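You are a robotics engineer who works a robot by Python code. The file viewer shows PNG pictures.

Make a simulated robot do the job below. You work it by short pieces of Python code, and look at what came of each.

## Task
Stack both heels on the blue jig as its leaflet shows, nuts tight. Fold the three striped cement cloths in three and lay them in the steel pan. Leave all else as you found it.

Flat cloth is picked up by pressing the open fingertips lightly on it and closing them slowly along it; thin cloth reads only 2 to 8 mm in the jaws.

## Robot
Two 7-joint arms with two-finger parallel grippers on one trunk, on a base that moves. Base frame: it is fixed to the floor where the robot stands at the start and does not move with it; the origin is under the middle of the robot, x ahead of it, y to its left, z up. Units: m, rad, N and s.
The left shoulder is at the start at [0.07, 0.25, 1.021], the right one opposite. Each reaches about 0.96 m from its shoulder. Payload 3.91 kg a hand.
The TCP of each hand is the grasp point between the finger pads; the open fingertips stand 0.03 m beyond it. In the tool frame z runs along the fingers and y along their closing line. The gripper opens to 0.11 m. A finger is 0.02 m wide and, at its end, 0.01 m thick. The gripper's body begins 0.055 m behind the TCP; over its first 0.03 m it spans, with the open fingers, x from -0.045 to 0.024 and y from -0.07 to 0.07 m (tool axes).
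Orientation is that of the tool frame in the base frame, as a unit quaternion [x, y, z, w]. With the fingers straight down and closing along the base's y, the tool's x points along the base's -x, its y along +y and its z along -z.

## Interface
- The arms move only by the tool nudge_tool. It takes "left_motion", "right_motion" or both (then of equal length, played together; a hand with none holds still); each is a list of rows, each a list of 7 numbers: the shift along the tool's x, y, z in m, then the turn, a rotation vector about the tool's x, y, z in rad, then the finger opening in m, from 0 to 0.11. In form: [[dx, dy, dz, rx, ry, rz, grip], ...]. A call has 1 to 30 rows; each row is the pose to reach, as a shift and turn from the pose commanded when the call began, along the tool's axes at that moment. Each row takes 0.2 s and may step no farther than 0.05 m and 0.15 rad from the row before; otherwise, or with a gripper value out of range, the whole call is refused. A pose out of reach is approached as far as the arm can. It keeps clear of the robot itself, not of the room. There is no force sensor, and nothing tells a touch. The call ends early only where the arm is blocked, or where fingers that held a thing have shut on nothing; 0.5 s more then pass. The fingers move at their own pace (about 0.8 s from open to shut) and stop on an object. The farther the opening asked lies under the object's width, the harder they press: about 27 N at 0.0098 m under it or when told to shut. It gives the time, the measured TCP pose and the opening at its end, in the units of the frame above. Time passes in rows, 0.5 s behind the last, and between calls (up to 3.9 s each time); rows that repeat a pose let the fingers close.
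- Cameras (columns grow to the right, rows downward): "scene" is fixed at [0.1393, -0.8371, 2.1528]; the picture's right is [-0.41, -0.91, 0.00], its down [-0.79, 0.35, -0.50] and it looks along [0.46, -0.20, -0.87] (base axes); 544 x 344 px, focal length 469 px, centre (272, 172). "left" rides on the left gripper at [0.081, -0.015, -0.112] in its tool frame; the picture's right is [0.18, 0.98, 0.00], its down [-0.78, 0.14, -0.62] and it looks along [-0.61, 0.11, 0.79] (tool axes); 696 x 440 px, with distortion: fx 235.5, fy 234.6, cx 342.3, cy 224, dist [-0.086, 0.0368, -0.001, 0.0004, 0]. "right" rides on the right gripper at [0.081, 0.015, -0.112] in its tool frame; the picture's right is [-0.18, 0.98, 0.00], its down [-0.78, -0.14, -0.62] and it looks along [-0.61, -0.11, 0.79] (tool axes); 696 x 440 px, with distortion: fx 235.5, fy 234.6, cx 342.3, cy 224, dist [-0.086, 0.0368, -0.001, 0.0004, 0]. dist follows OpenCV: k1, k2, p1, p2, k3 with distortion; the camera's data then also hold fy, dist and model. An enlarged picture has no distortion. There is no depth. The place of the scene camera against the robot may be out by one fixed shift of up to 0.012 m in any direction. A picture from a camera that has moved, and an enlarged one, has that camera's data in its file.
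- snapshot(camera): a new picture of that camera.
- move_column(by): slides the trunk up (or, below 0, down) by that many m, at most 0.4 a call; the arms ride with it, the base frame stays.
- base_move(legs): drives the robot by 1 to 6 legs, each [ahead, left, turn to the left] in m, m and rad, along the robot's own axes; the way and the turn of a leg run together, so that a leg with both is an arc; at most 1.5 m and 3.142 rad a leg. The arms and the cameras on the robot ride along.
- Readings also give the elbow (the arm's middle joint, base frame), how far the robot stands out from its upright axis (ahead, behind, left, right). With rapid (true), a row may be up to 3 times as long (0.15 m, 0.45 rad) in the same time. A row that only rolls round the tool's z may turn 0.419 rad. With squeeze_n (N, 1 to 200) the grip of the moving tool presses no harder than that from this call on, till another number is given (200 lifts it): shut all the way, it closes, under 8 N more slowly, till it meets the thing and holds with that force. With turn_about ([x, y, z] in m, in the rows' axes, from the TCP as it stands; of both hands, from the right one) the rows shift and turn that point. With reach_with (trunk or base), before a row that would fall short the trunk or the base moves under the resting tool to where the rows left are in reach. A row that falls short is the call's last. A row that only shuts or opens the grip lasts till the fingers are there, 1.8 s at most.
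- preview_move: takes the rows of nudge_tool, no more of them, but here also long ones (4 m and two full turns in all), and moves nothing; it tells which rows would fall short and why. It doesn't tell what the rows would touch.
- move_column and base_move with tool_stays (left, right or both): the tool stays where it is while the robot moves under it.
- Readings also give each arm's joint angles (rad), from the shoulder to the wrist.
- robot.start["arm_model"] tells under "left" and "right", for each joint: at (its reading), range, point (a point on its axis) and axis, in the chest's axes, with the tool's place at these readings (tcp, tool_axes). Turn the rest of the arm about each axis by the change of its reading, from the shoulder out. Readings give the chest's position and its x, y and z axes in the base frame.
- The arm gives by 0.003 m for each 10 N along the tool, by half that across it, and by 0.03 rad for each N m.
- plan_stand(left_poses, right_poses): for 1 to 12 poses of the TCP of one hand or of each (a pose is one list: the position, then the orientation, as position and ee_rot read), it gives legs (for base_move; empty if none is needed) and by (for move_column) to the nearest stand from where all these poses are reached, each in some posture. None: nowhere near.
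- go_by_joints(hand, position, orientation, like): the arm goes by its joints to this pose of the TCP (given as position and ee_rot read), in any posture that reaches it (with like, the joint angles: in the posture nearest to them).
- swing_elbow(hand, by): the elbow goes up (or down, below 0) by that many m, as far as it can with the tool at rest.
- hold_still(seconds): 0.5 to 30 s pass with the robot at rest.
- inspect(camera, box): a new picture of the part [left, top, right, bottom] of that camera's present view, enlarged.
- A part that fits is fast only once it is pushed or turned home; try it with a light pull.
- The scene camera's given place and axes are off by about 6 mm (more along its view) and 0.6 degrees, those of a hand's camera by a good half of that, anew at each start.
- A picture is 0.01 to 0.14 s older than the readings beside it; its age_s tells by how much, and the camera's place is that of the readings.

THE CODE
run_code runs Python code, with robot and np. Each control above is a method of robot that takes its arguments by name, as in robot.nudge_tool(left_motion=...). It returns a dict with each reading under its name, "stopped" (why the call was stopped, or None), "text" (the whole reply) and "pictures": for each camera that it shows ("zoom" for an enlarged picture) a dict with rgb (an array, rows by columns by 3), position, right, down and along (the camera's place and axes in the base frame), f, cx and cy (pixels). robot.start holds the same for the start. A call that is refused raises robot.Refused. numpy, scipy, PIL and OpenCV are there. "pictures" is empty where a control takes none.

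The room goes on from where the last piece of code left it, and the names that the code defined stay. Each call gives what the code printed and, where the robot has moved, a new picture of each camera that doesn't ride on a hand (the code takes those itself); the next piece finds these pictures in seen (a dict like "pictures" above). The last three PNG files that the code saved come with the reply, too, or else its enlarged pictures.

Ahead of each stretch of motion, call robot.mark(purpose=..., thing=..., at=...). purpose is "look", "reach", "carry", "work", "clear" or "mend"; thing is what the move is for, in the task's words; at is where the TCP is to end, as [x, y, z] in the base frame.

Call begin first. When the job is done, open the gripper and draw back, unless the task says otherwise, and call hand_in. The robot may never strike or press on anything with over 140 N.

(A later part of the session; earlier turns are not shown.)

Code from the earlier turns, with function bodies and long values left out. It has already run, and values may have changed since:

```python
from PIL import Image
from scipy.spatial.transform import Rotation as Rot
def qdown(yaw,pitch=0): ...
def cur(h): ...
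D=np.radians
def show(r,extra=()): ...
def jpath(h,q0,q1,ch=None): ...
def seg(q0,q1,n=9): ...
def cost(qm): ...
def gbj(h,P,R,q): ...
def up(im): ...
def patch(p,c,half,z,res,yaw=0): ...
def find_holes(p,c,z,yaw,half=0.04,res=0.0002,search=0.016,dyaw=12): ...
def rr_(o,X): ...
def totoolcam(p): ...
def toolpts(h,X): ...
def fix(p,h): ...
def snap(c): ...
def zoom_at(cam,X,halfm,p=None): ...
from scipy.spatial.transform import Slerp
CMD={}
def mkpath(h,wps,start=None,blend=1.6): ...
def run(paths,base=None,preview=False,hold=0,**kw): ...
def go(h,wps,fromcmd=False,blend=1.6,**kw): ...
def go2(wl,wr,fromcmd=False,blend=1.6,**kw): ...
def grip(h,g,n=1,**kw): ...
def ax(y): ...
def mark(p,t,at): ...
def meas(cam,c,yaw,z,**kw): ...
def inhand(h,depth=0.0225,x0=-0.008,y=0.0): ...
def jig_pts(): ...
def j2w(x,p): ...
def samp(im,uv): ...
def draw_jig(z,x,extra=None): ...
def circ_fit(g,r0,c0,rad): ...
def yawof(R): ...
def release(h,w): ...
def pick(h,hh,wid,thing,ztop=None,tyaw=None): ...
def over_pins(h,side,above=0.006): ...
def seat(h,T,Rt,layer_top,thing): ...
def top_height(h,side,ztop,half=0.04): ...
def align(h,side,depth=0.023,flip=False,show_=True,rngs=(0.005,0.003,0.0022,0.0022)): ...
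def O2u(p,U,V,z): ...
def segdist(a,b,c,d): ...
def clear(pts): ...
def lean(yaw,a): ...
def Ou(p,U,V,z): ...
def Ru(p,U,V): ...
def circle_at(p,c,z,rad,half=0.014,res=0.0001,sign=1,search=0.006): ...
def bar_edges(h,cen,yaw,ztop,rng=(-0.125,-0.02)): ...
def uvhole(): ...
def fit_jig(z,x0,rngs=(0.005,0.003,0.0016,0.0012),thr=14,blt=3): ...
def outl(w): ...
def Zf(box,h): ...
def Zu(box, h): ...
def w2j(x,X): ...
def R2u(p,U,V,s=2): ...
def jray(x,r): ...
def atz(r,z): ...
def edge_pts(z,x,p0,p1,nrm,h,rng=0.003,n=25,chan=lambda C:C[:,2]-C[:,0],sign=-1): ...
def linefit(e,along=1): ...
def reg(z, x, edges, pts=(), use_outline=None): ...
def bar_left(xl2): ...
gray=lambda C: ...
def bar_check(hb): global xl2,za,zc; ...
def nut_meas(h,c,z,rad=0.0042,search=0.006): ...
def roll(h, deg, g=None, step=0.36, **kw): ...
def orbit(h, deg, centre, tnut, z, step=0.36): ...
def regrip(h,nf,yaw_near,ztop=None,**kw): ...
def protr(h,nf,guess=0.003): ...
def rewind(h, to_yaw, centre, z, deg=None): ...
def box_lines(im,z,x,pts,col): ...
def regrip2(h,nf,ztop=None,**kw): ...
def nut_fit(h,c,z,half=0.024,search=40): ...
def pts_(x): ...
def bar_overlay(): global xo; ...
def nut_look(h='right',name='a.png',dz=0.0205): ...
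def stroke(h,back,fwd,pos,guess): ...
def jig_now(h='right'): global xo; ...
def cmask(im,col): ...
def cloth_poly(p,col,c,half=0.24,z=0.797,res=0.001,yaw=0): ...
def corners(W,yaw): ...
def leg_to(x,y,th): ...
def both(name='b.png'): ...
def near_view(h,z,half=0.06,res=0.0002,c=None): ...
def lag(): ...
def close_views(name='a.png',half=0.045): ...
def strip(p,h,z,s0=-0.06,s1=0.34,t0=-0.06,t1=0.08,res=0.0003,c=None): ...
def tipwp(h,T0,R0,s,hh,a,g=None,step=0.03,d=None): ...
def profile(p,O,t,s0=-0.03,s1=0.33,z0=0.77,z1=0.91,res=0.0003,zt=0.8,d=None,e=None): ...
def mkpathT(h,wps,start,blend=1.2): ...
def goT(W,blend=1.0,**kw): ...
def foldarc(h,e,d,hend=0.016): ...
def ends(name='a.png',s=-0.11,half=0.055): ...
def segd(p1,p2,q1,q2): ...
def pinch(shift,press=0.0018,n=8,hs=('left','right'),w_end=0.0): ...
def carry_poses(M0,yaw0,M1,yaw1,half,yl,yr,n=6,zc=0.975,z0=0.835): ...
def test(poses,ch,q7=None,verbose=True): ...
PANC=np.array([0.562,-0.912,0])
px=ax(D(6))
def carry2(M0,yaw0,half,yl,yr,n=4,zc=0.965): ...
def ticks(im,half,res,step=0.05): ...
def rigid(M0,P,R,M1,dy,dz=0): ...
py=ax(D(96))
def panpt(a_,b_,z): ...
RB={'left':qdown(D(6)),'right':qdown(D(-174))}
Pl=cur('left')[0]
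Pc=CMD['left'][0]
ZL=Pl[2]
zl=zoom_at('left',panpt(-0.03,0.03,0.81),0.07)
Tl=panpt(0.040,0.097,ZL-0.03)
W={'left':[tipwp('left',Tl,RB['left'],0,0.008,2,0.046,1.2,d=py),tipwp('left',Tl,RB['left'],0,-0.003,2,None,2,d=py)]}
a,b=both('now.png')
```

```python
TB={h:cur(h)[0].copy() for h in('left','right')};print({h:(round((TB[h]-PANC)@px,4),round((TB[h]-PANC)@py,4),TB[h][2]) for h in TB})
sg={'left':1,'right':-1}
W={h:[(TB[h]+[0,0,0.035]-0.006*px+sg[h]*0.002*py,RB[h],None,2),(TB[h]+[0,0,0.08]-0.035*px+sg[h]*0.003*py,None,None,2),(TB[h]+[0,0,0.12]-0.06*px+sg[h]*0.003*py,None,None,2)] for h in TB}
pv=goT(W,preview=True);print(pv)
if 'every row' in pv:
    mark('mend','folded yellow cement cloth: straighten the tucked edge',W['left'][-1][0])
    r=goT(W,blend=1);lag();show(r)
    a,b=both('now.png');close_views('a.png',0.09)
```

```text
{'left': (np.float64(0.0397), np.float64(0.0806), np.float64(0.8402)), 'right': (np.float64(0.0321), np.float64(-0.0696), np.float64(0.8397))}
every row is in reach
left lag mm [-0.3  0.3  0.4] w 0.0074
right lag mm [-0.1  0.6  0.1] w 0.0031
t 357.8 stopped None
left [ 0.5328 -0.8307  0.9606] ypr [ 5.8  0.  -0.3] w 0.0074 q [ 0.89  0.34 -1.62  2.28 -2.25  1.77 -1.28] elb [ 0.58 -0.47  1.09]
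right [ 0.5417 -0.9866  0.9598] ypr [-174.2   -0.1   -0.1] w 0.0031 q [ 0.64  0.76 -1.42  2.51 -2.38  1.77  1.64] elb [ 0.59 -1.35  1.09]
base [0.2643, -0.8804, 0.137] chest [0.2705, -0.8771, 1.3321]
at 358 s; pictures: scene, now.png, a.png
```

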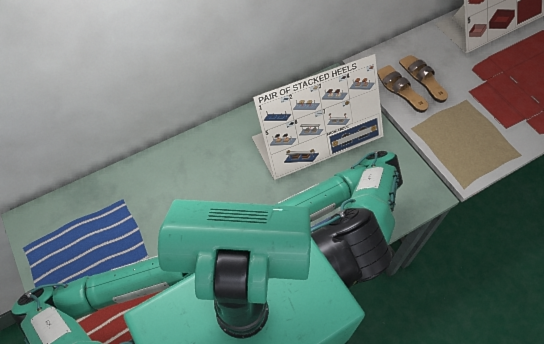

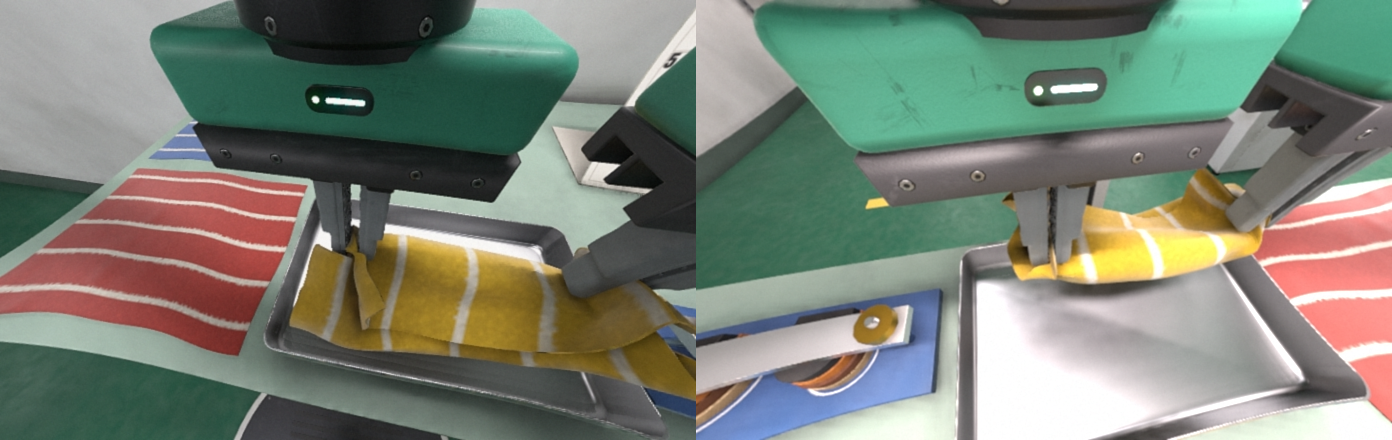

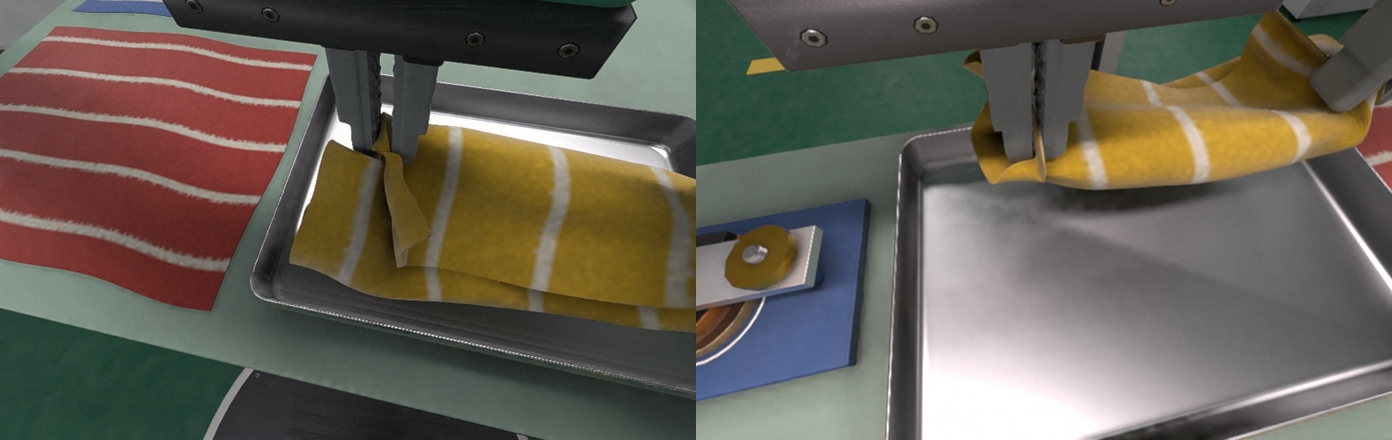

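```python
def rayinfo(p,pts):
    for z in (0.92,0.90,0.88,0.86,0.84):
        X=[Ou(p,U,V,z) for U,V in pts];print(z,[(round((x-PANC)@px,3),round((x-PANC)@py,3)) for x in X])
print('nose');rayinfo(a,[(328,339),(385,350),(456,358),(528,366),(628,375)])
print('flap edge');rayinfo(a,[(388,331),(459,343),(545,352)])
print('fold2');rayinfo(a,[(403,236),(469,247),(537,259)])
Image.fromarray(up(a['rgb'])[180:440,250:696]).resize((1338,780),Image.LANCZOS).save('a.png')
```

```text
nose
0.92 [(np.float64(-0.082), np.float64(0.089)), (np.float64(-0.082), np.float64(0.055)), (np.float64(-0.08), np.float64(0.013)), (np.float64(-0.077), np.float64(-0.029)), (np.float64(-0.07), np.float64(-0.081))]
0.9 [(np.float64(-0.079), np.float64(0.092)), (np.float64(-0.079), np.float64(0.053)), (np.float64(-0.076), np.float64(0.005)), (np.float64(-0.073), np.float64(-0.041)), (np.float64(-0.066), np.float64(-0.101))]
0.88 [(np.float64(-0.076), np.float64(0.094)), (np.float64(-0.076), np.float64(0.05)), (np.float64(-0.073), np.float64(-0.002)), (np.float64(-0.07), np.float64(-0.054)), (np.float64(-0.061), np.float64(-0.12))]
0.86 [(np.float64(-0.073), np.float64(0.096)), (np.float64(-0.073), np.float64(0.048)), (np.float64(-0.07), np.float64(-0.009)), (np.float64(-0.066), np.float64(-0.067)), (np.float64(-0.057), np.float64(-0.14))]
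0.84 [(np.float64(-0.07), np.float64(0.099)), (np.float64(-0.07), np.float64(0.046)), (np.float64(-0.066), np.float64(-0.017)), (np.float64(-0.062), np.float64(-0.079)), (np.float64(-0.052), np.float64(-0.159))]
flap edge
0.92 [(np.float64(-0.071), np.float64(0.054)), (np.float64(-0.071), np.float64(0.01)), (np.float64(-0.068), np.float64(-0.041))]
0.9 [(np.float64(-0.067), np.float64(0.052)), (np.float64(-0.067), np.float64(0.003)), (np.float64(-0.063), np.float64(-0.055))]
0.88 [(np.float64(-0.062), np.float64(0.05)), (np.float64(-0.062), np.float64(-0.005)), (np.float64(-0.058), np.float64(-0.069))]
0.86 [(np.float64(-0.058), np.float64(0.047)), (np.float64(-0.058), np.float64(-0.013)), (np.float64(-0.053), np.float64(-0.084))]
0.84 [(np.float64(-0.054), np.float64(0.045)), (np.float64(-0.054), np.float64(-0.02)), (np.float64(-0.048), np.float64(-0.098))]
fold2
0.92 [(np.float64(0.001), np.float64(0.048)), (np.float64(-0.0), np.float64(-0.003)), (np.float64(-0.002), np.float64(-0.055))]
0.9 [(np.float64(0.014), np.float64(0.046)), (np.float64(0.013), np.float64(-0.013)), (np.float64(0.011), np.float64(-0.071))]
0.88 [(np.float64(0.028), np.float64(0.043)), (np.float64(0.026), np.float64(-0.022)), (np.float64(0.024), np.float64(-0.087))]
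0.86 [(np.float64(0.041), np.float64(0.04)), (np.float64(0.04), np.float64(-0.031)), (np.float64(0.037), np.float64(-0.103))]
0.84 [(np.float64(0.055), np.float64(0.037)), (np.float64(0.053), np.float64(-0.041)), (np.float64(0.05), np.float64(-0.119))]
at 358 s; pictures: a.png
```

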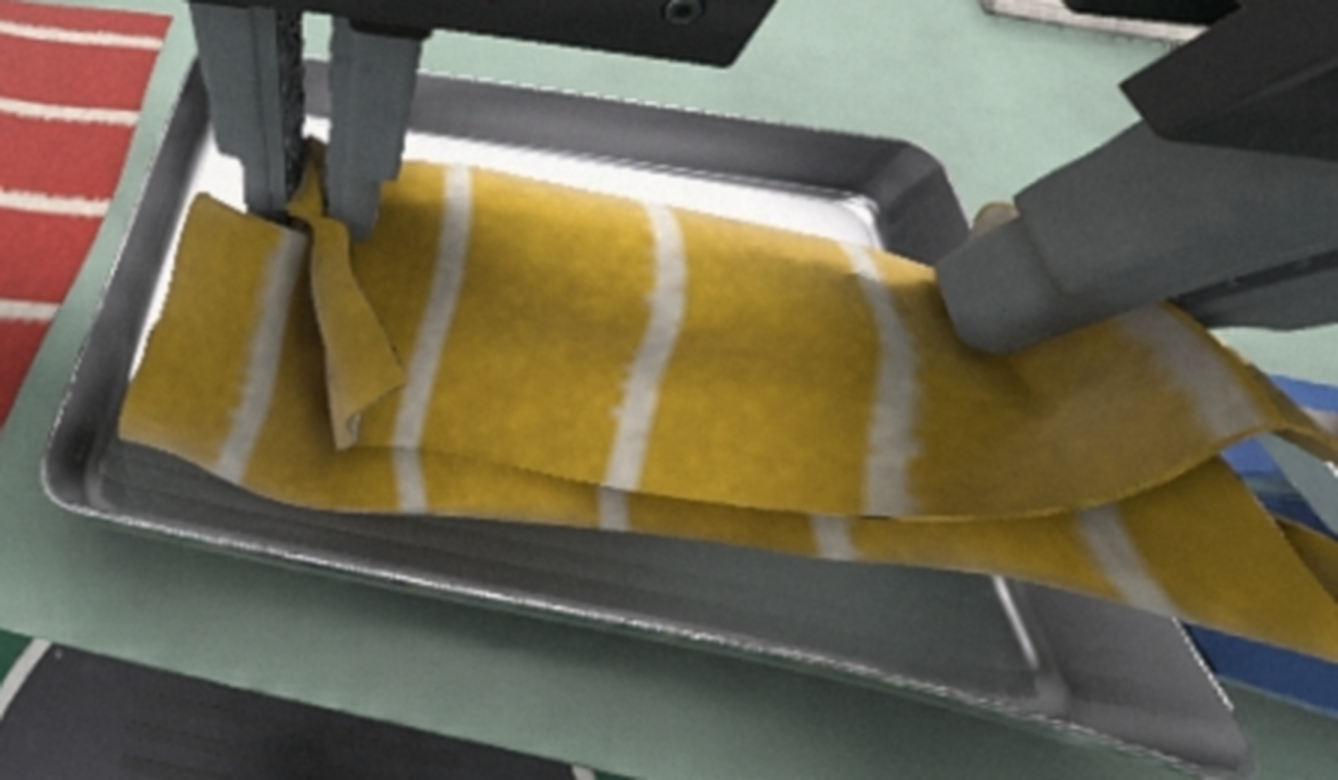

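```python
PA={'left':(0.047,0.0826),'right':(0.051,-0.0716)};ZC={'left':0.8402,'right':0.8395}
W={h:[(panpt(PA[h][0]+da,PA[h][1],ZC[h]+hh),None,None,n) for da,hh,n in((-0.055,0.072,2),(-0.032,0.038,1.7),(-0.008,0.012,1.7),(0,0.003,1))] for h in PA}
pv=goT(W,preview=True);print(pv)
if 'every row' in pv:
    mark('mend','folded yellow cement cloth: lay it flat',W['left'][-1][0])
    r=goT(W,blend=1);lag();both('n1.png')
    W={h:[(panpt(*PA[h],ZC[h]-0.0005),None,None,0.7),(panpt(PA[h][0],PA[h][1]+sg[h]*0.017,ZC[h]-0.0005),None,0.044,4),(panpt(PA[h][0],PA[h][1]+sg[h]*0.017,ZC[h]),None,None,0.7),(panpt(PA[h][0],PA[h][1]+sg[h]*0.017,ZC[h]+0.025),None,None,1.5)] for h in PA}
    mark('clear','folded yellow cement cloth',W['left'][-1][0])
    r=goT(W,blend=0.3);lag()
    a,b=both('now.png')
    Image.fromarray(np.hstack([ticks(patch(a,PANC,0.16,0.812,0.0005,D(6))[0],0.16,0.0005),ticks(patch(b,PANC,0.16,0.812,0.0005,D(6))[0],0.16,0.0005)])).save('s.png')
```

```text
every row is in reach
left lag mm [-0.5 -0.1  1.1] w 0.0074
right lag mm [0.4 0.3 1.7] w 0.0031
left lag mm [-0.4  0.6 -0.1] w 0.0445
right lag mm [-0.7 -0.6 -0.1] w 0.0437
at 362 s; pictures: scene, n1.png, now.png, s.png
```

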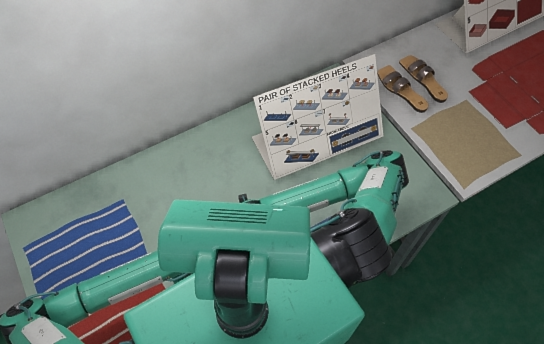

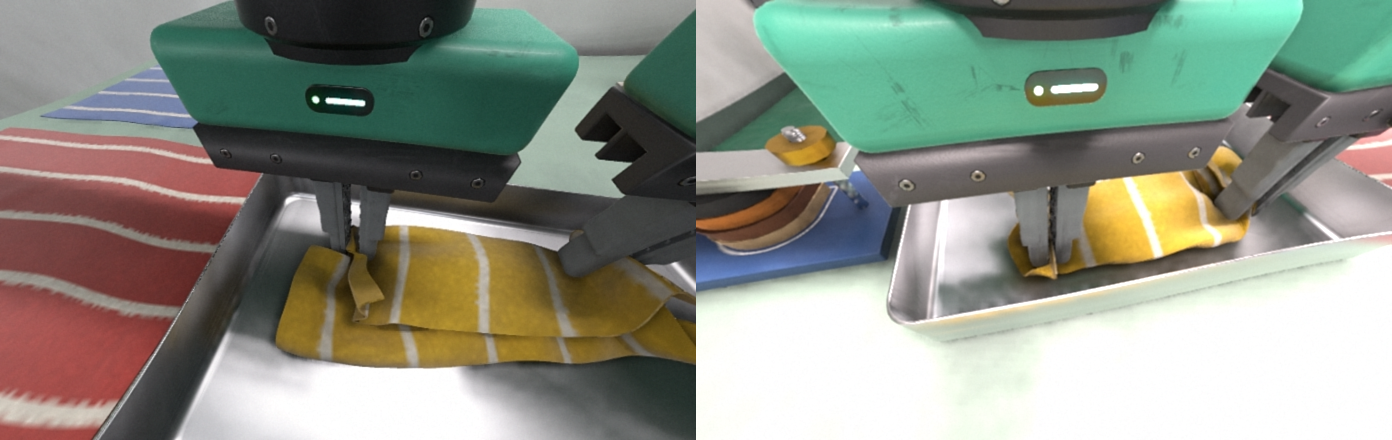

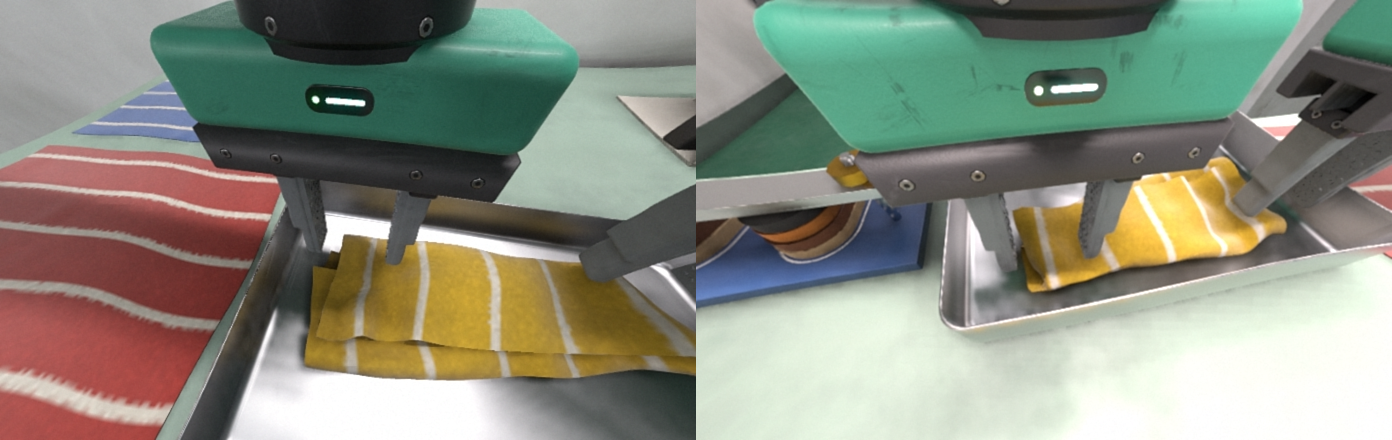

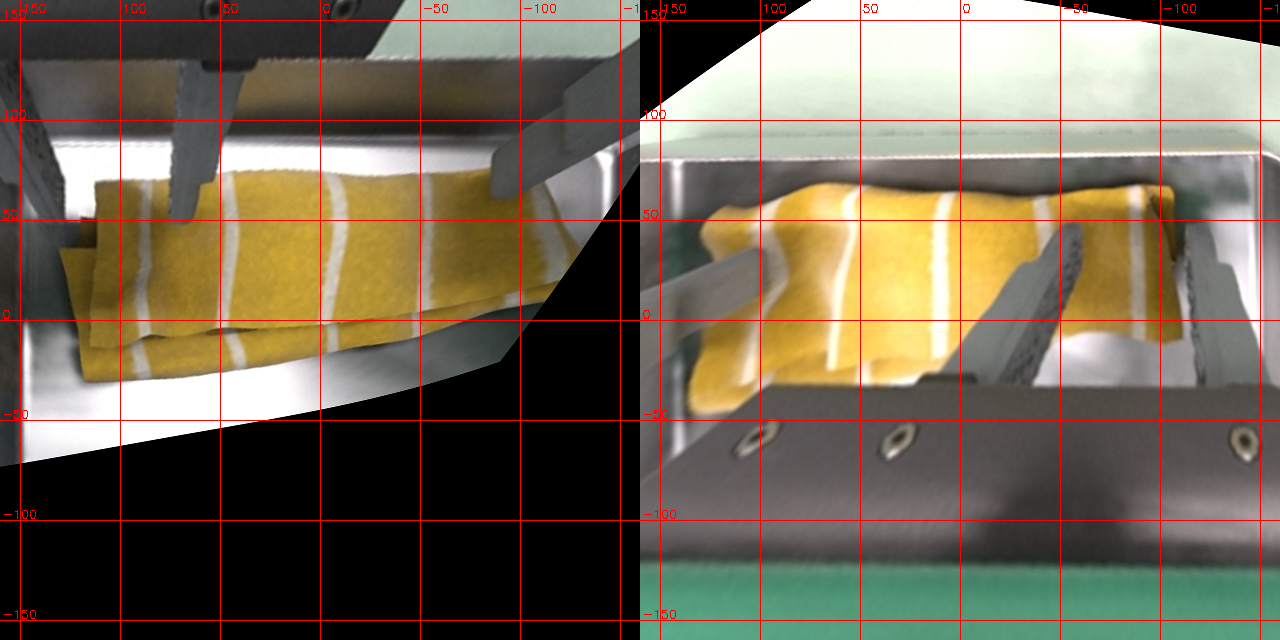

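```python
zl=zoom_at('left',panpt(0.025,0.115,0.812),0.045);zr=zoom_at('right',panpt(0.03,-0.105,0.812),0.04);zn=zoom_at('left',panpt(0.0,-0.06,0.812),0.06)
for z_,n_ in((zl,'a.png'),(zr,'b.png'),(zn,'c.png')): Image.fromarray(up(z_['rgb'])).resize((1392,880),Image.LANCZOS).save(n_)
```

```text
at 362 s; pictures: a.png, b.png, c.png
```

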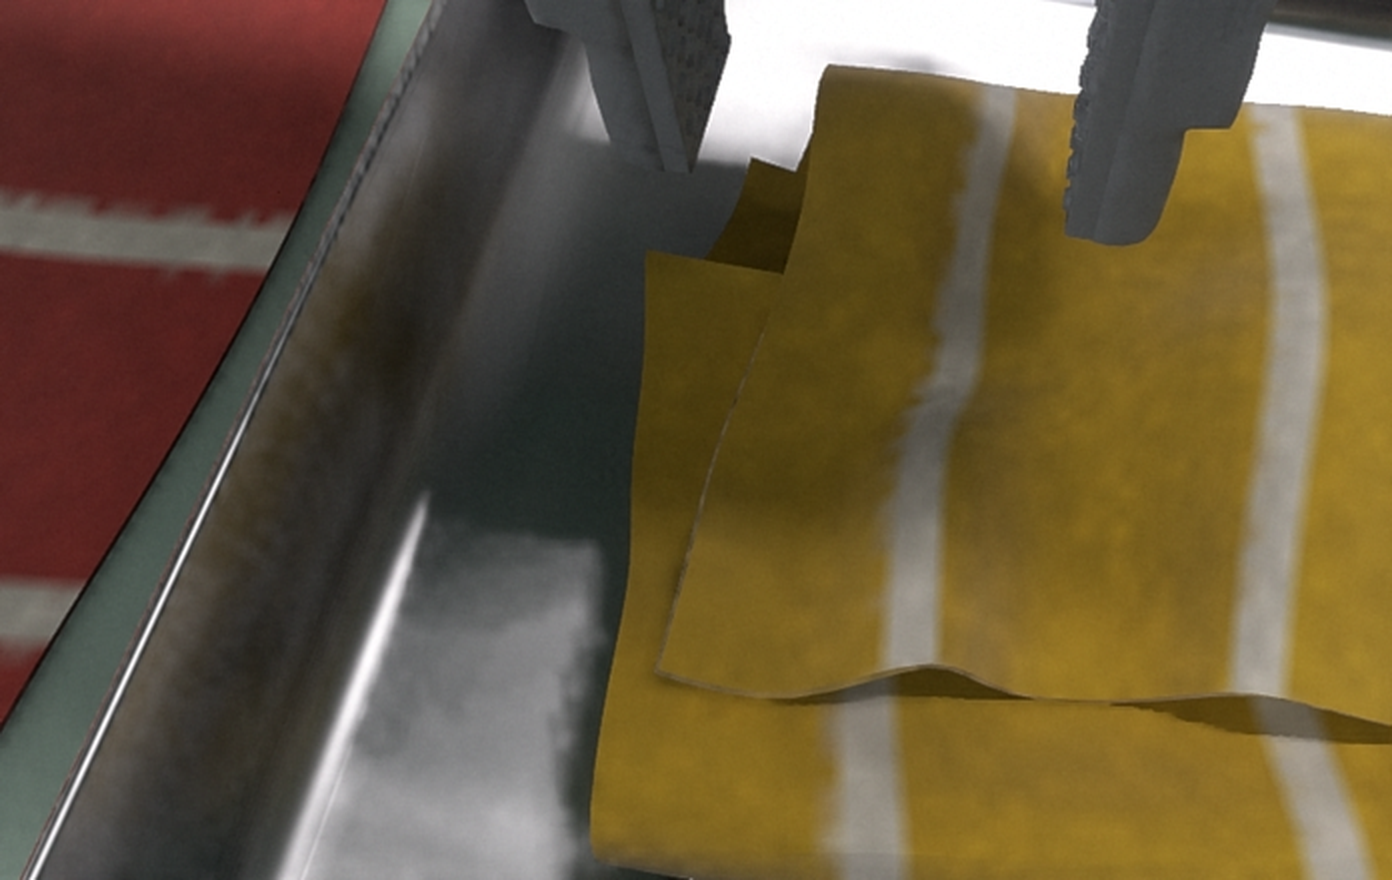

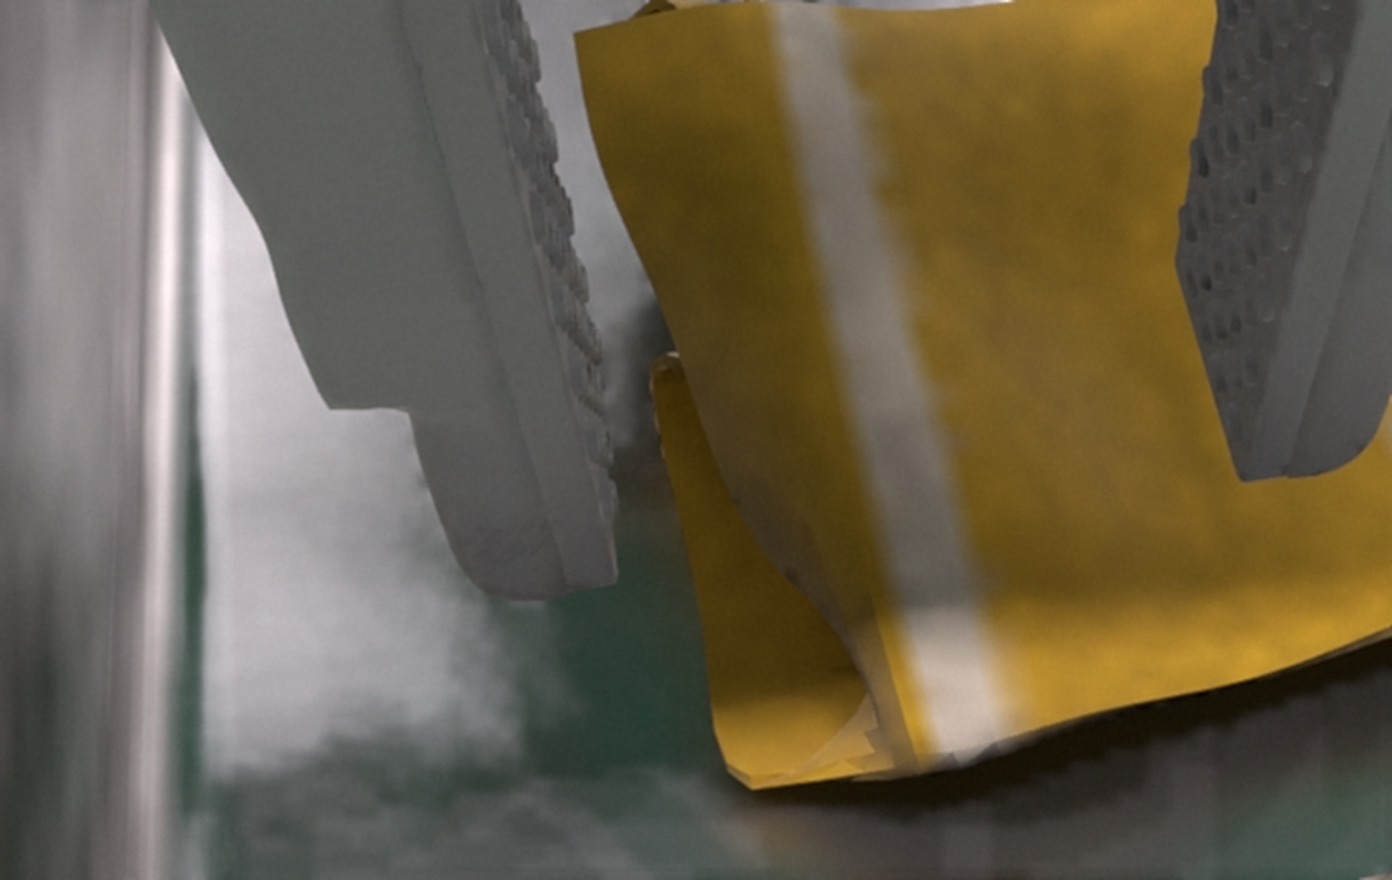

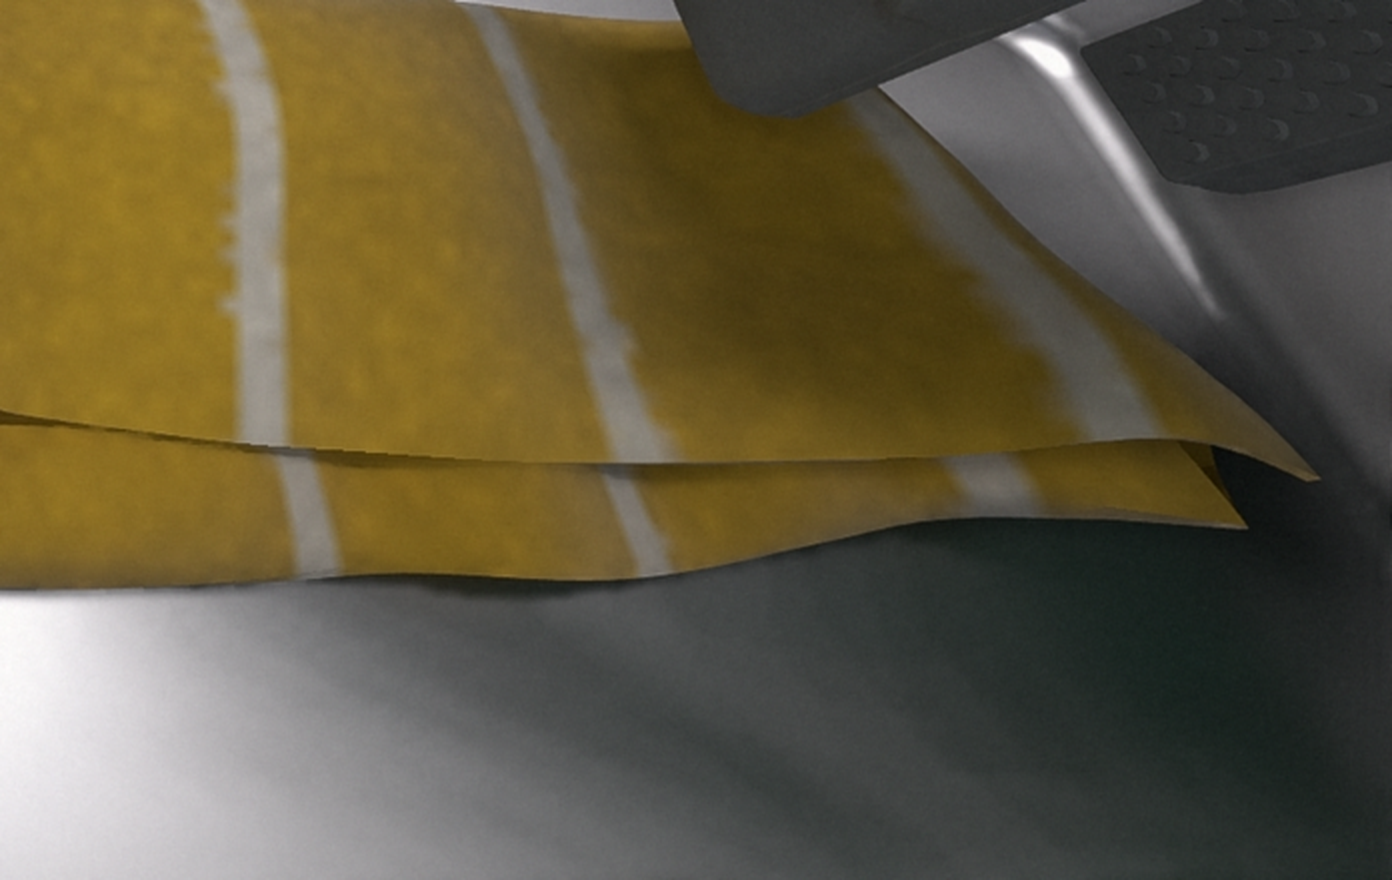

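```python
YB=D(-77);RB={'left':qdown(YB),'right':qdown(YB)};din=ax(YB+np.pi/2)
PB={'left':panpt(0.016,0.088,0),'right':panpt(0.034,-0.088,0)};ZC={'left':0.8402,'right':0.8395}
W={}
for h in PB:
    e1=PB[h]+[0,0,ZC[h]+0.036];mid=Slerp([0,1],Rot.from_quat([CMD[h][1].as_quat(),RB[h].as_quat()]))(0.5)
    W[h]=[((CMD[h][0]+e1)/2+[0,0,0.01],mid,0.038,6),(e1,RB[h],0.036,6),(PB[h]+[0,0,ZC[h]+0.009],None,None,1.3),(PB[h]+[0,0,ZC[h]-0.001],None,None,2)]
pv=goT(W,preview=True);print(pv)
if 'every row' in pv:
    mark('mend','yellow cement cloth: take it out to fold anew',W['left'][-1][0])
    r=goT(W,blend=1);lag();show(r)
    a,b=both('now.png');close_views('a.png',0.06)
```

```text
every row is in reach
left lag mm [-0.3 -0.2  1.1] w 0.0355
right lag mm [ 0.3 -0.   1.3] w 0.0347
t 365.7 stopped None
left [ 0.5684 -0.823   0.8403] ypr [-77.2  -0.3   0.1] w 0.0355 q [ 1.08  0.3  -2.01  2.01 -2.28  1.3  -2.71] elb [ 0.62 -0.47  1.14]
right [ 0.6053 -0.996   0.8398] ypr [-77.   -0.1   0.1] w 0.0347 q [ 0.89  0.78 -1.8   2.16 -2.4   1.31 -0.1 ] elb [ 0.63 -1.35  1.14]
base [0.2643, -0.8804, 0.137] chest [0.2704, -0.8771, 1.3318]
at 366 s; pictures: scene, now.png, a.png
```

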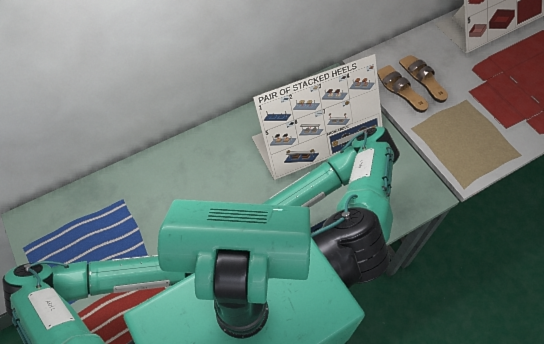

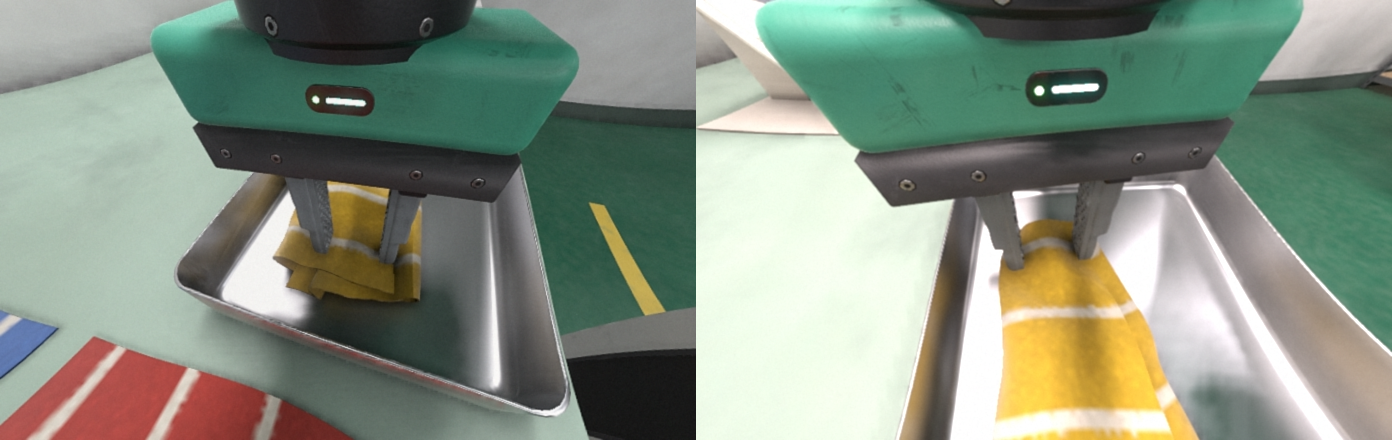

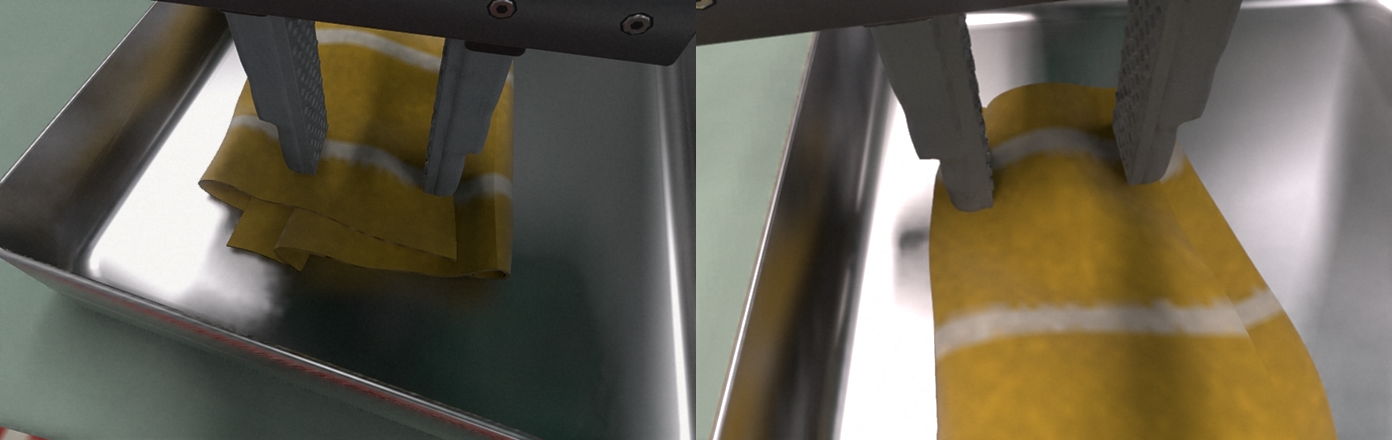

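```python
mark('mend','yellow cement cloth: take it out to fold anew',cur('left')[0]+0.012*din)
r=pinch(0.012*din,press=0.0015,n=7)
a,b=both('now.png');close_views('a.png',0.045)
```

```text
left lag mm [-1.2 -0.4  1.6] w 0.0023
right lag mm [-0.4  0.2  1.6] w 0.0082
at 368 s; pictures: scene, now.png, a.png
```

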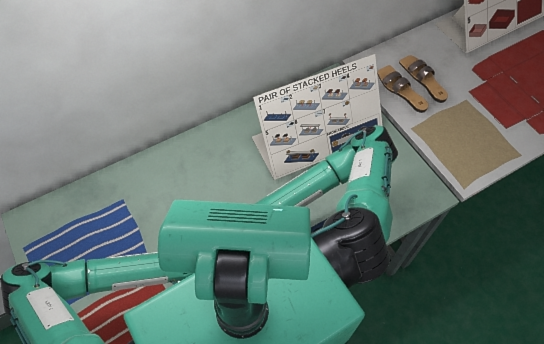

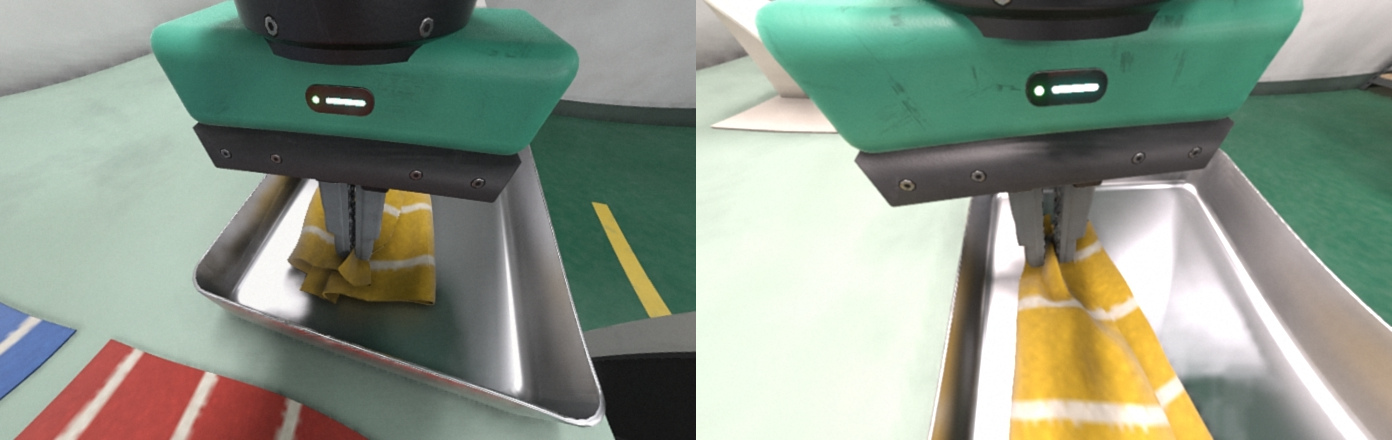

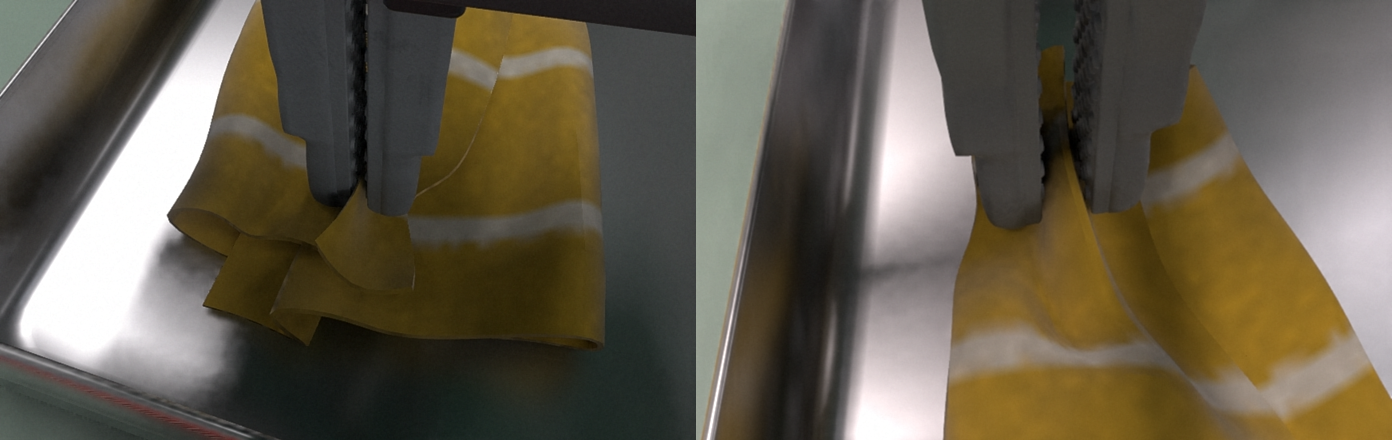

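```python
TB={h:cur(h)[0].copy() for h in('left','right')}
W={h:[(TB[h]+[0,0,0.05]+0.012*din+sg[h]*0.003*py,None,None,3)] for h in TB}
mark('mend','yellow cement cloth: take it out to fold anew',[0.73,-0.83,1.13])
r=goT(W,blend=0.5);lag()
a,b=both('now.png');close_views('a.png',0.07)
```

```text
left lag mm [-0.1  0.1  0.5] w 0.0023
right lag mm [-0.4  0.3  0.2] w 0.0043
at 369 s; pictures: scene, now.png, a.png
```

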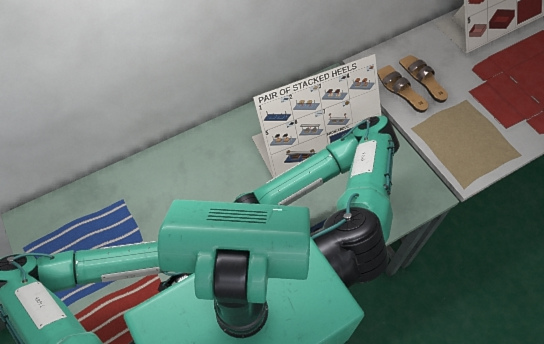

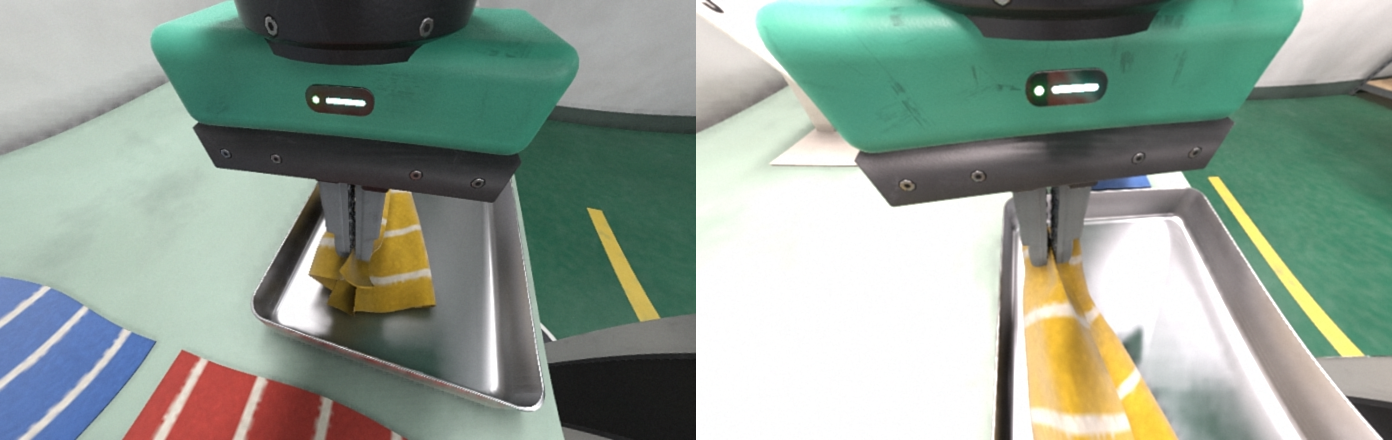

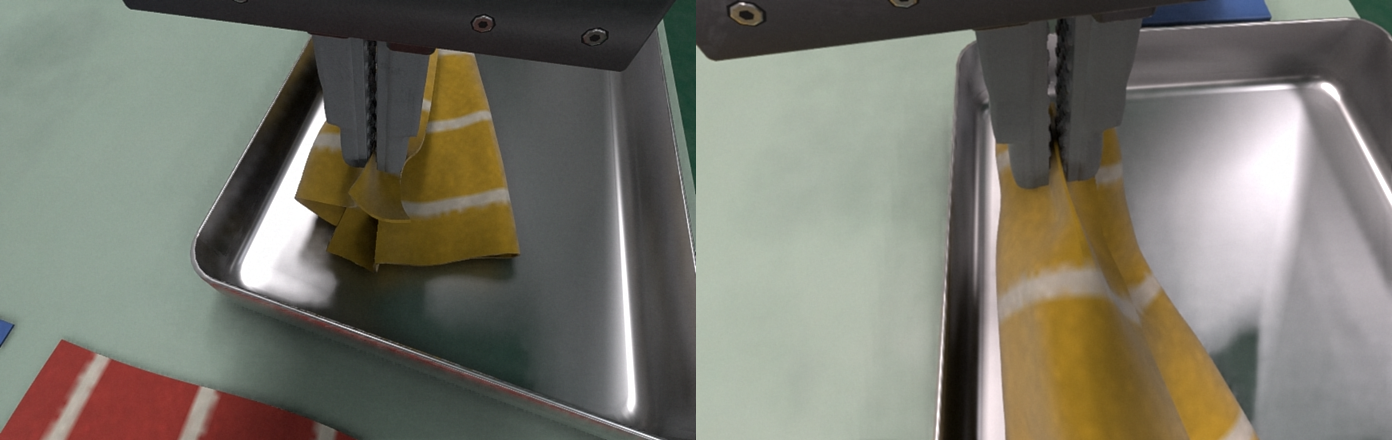

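```python
W={'right':[(TB['right']+[0,0,0.008]-0.004*din-0.003*py,None,None,2.5),(TB['right']+[0,0,0.008]-0.018*din-0.003*py,None,0.04,3),(TB['right']+[0,0,0.04]-0.018*din,None,None,1.5)]}
mark('mend','yellow cement cloth: grip the flap alone',W['right'][-1][0])
r=goT(W,blend=0.5);lag()
a,b=both('now.png');close_views('a.png',0.07)
print({h:(round((cur(h)[0]-PANC)@px,4),round((cur(h)[0]-PANC)@py,4),cur(h)[0][2]) for h in TB})
```

```text
left lag mm [-0.2 -0.1  0.4] w 0.0023
right lag mm [0.  0.3 0.4] w 0.041
{'left': (np.float64(0.0384), np.float64(0.0936), np.float64(0.8908)), 'right': (np.float64(0.0277), np.float64(-0.0882), np.float64(0.8803))}
at 371 s; pictures: scene, now.png, a.png
```

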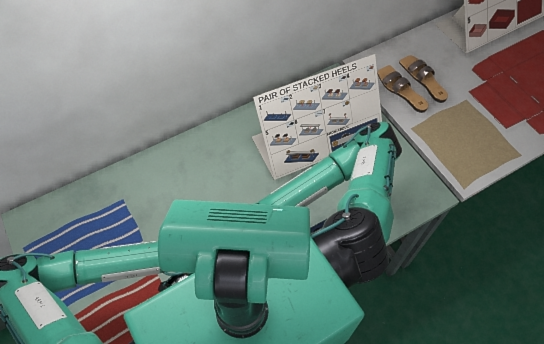

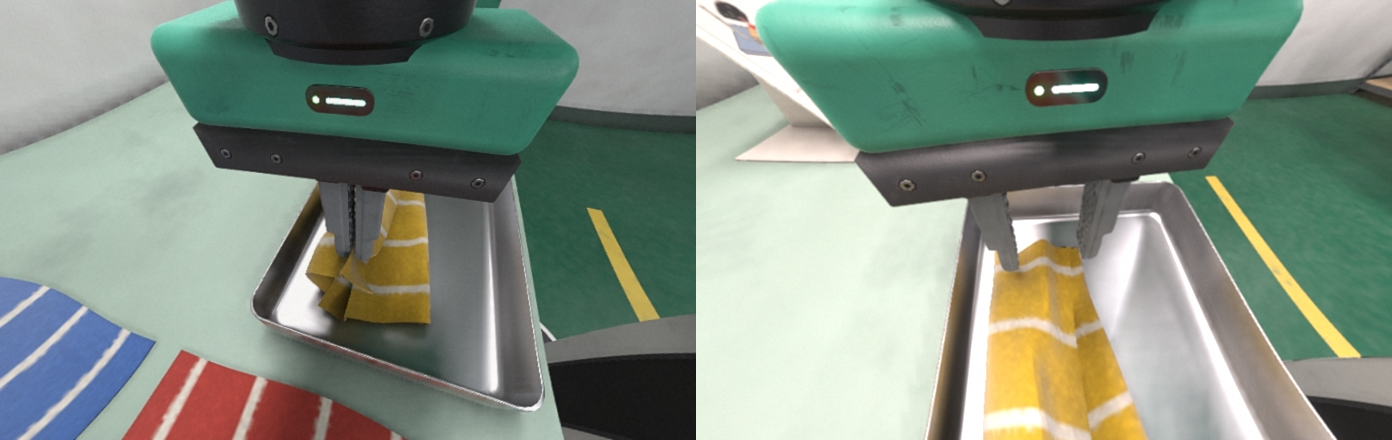

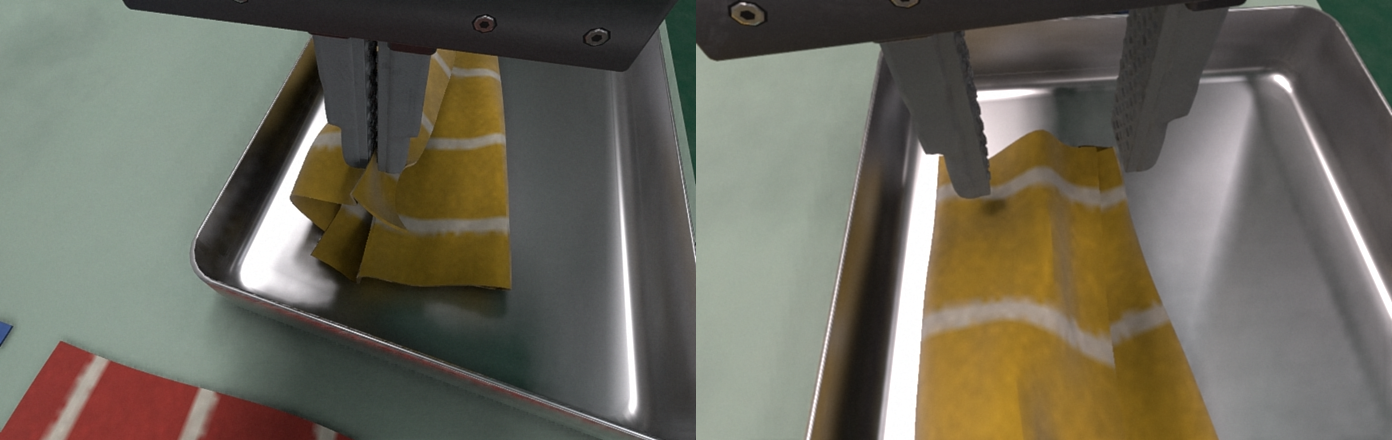

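```python
zr=zoom_at('right',panpt(0.03,-0.07,0.815),0.07)
Image.fromarray(ticks(patch(zr,panpt(0.03,-0.07,0),0.07,0.818,0.000175,D(6))[0],0.07,0.000175,0.01)).save('s.png')
```

```text
at 371 s; pictures: s.png
```

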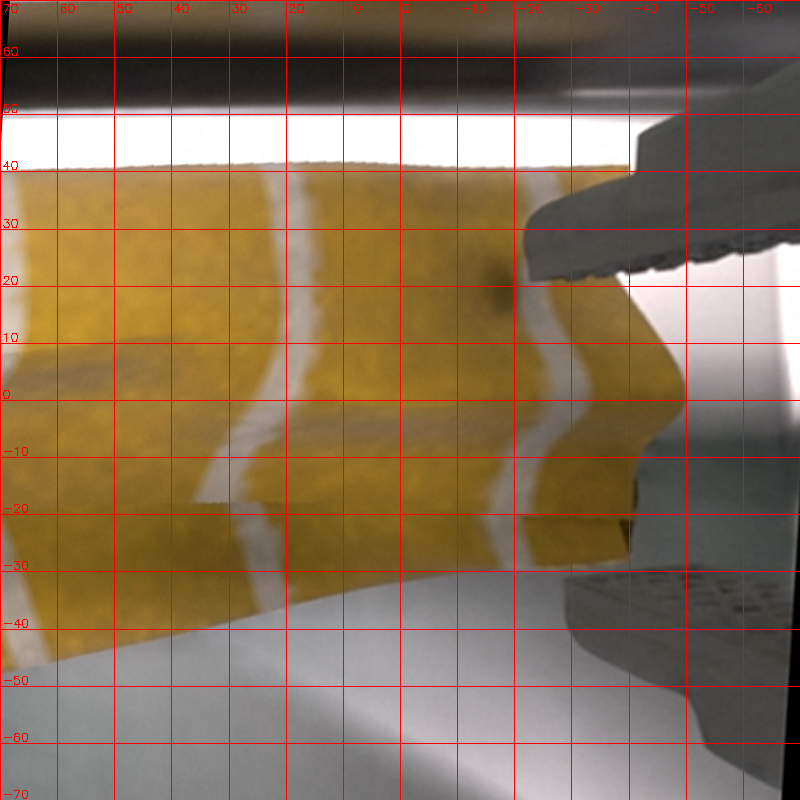

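```python
Rr=qdown(D(-171));Pb=panpt(0.027,-0.080,0);dl=ax(D(99))
mid=Slerp([0,1],Rot.from_quat([CMD['right'][1].as_quat(),Rr.as_quat()]))(0.5)
W={'right':[(Pb+[0,0,0.882],mid,None,6),(Pb+[0,0,0.872],Rr,0.041,6),(Pb+[0,0,0.849],None,None,1.3),(Pb+[0,0,0.8395],None,None,2)]}
pv=goT(W,preview=True);print(pv)
if 'every row' in pv:
    mark('mend','yellow cement cloth: grip the flap alone',W['right'][-1][0])
    r=goT(W,blend=1);lag();close_views('n1.png',0.05)
    if cur('right')[0][2]-CMD['right'][0][2]>0.0008:
        r=pinch({'right':0.010*dl},press=0.0016,n=7,hs=('right',))
    a,b=both('now.png');close_views('a.png',0.045)
```

```text
every row is in reach
left lag mm [-0.3 -0.1  0.3] w 0.0023
right lag mm [-0.3 -0.1  0.4] w 0.0406
at 375 s; pictures: scene, n1.png, now.png, a.png
```

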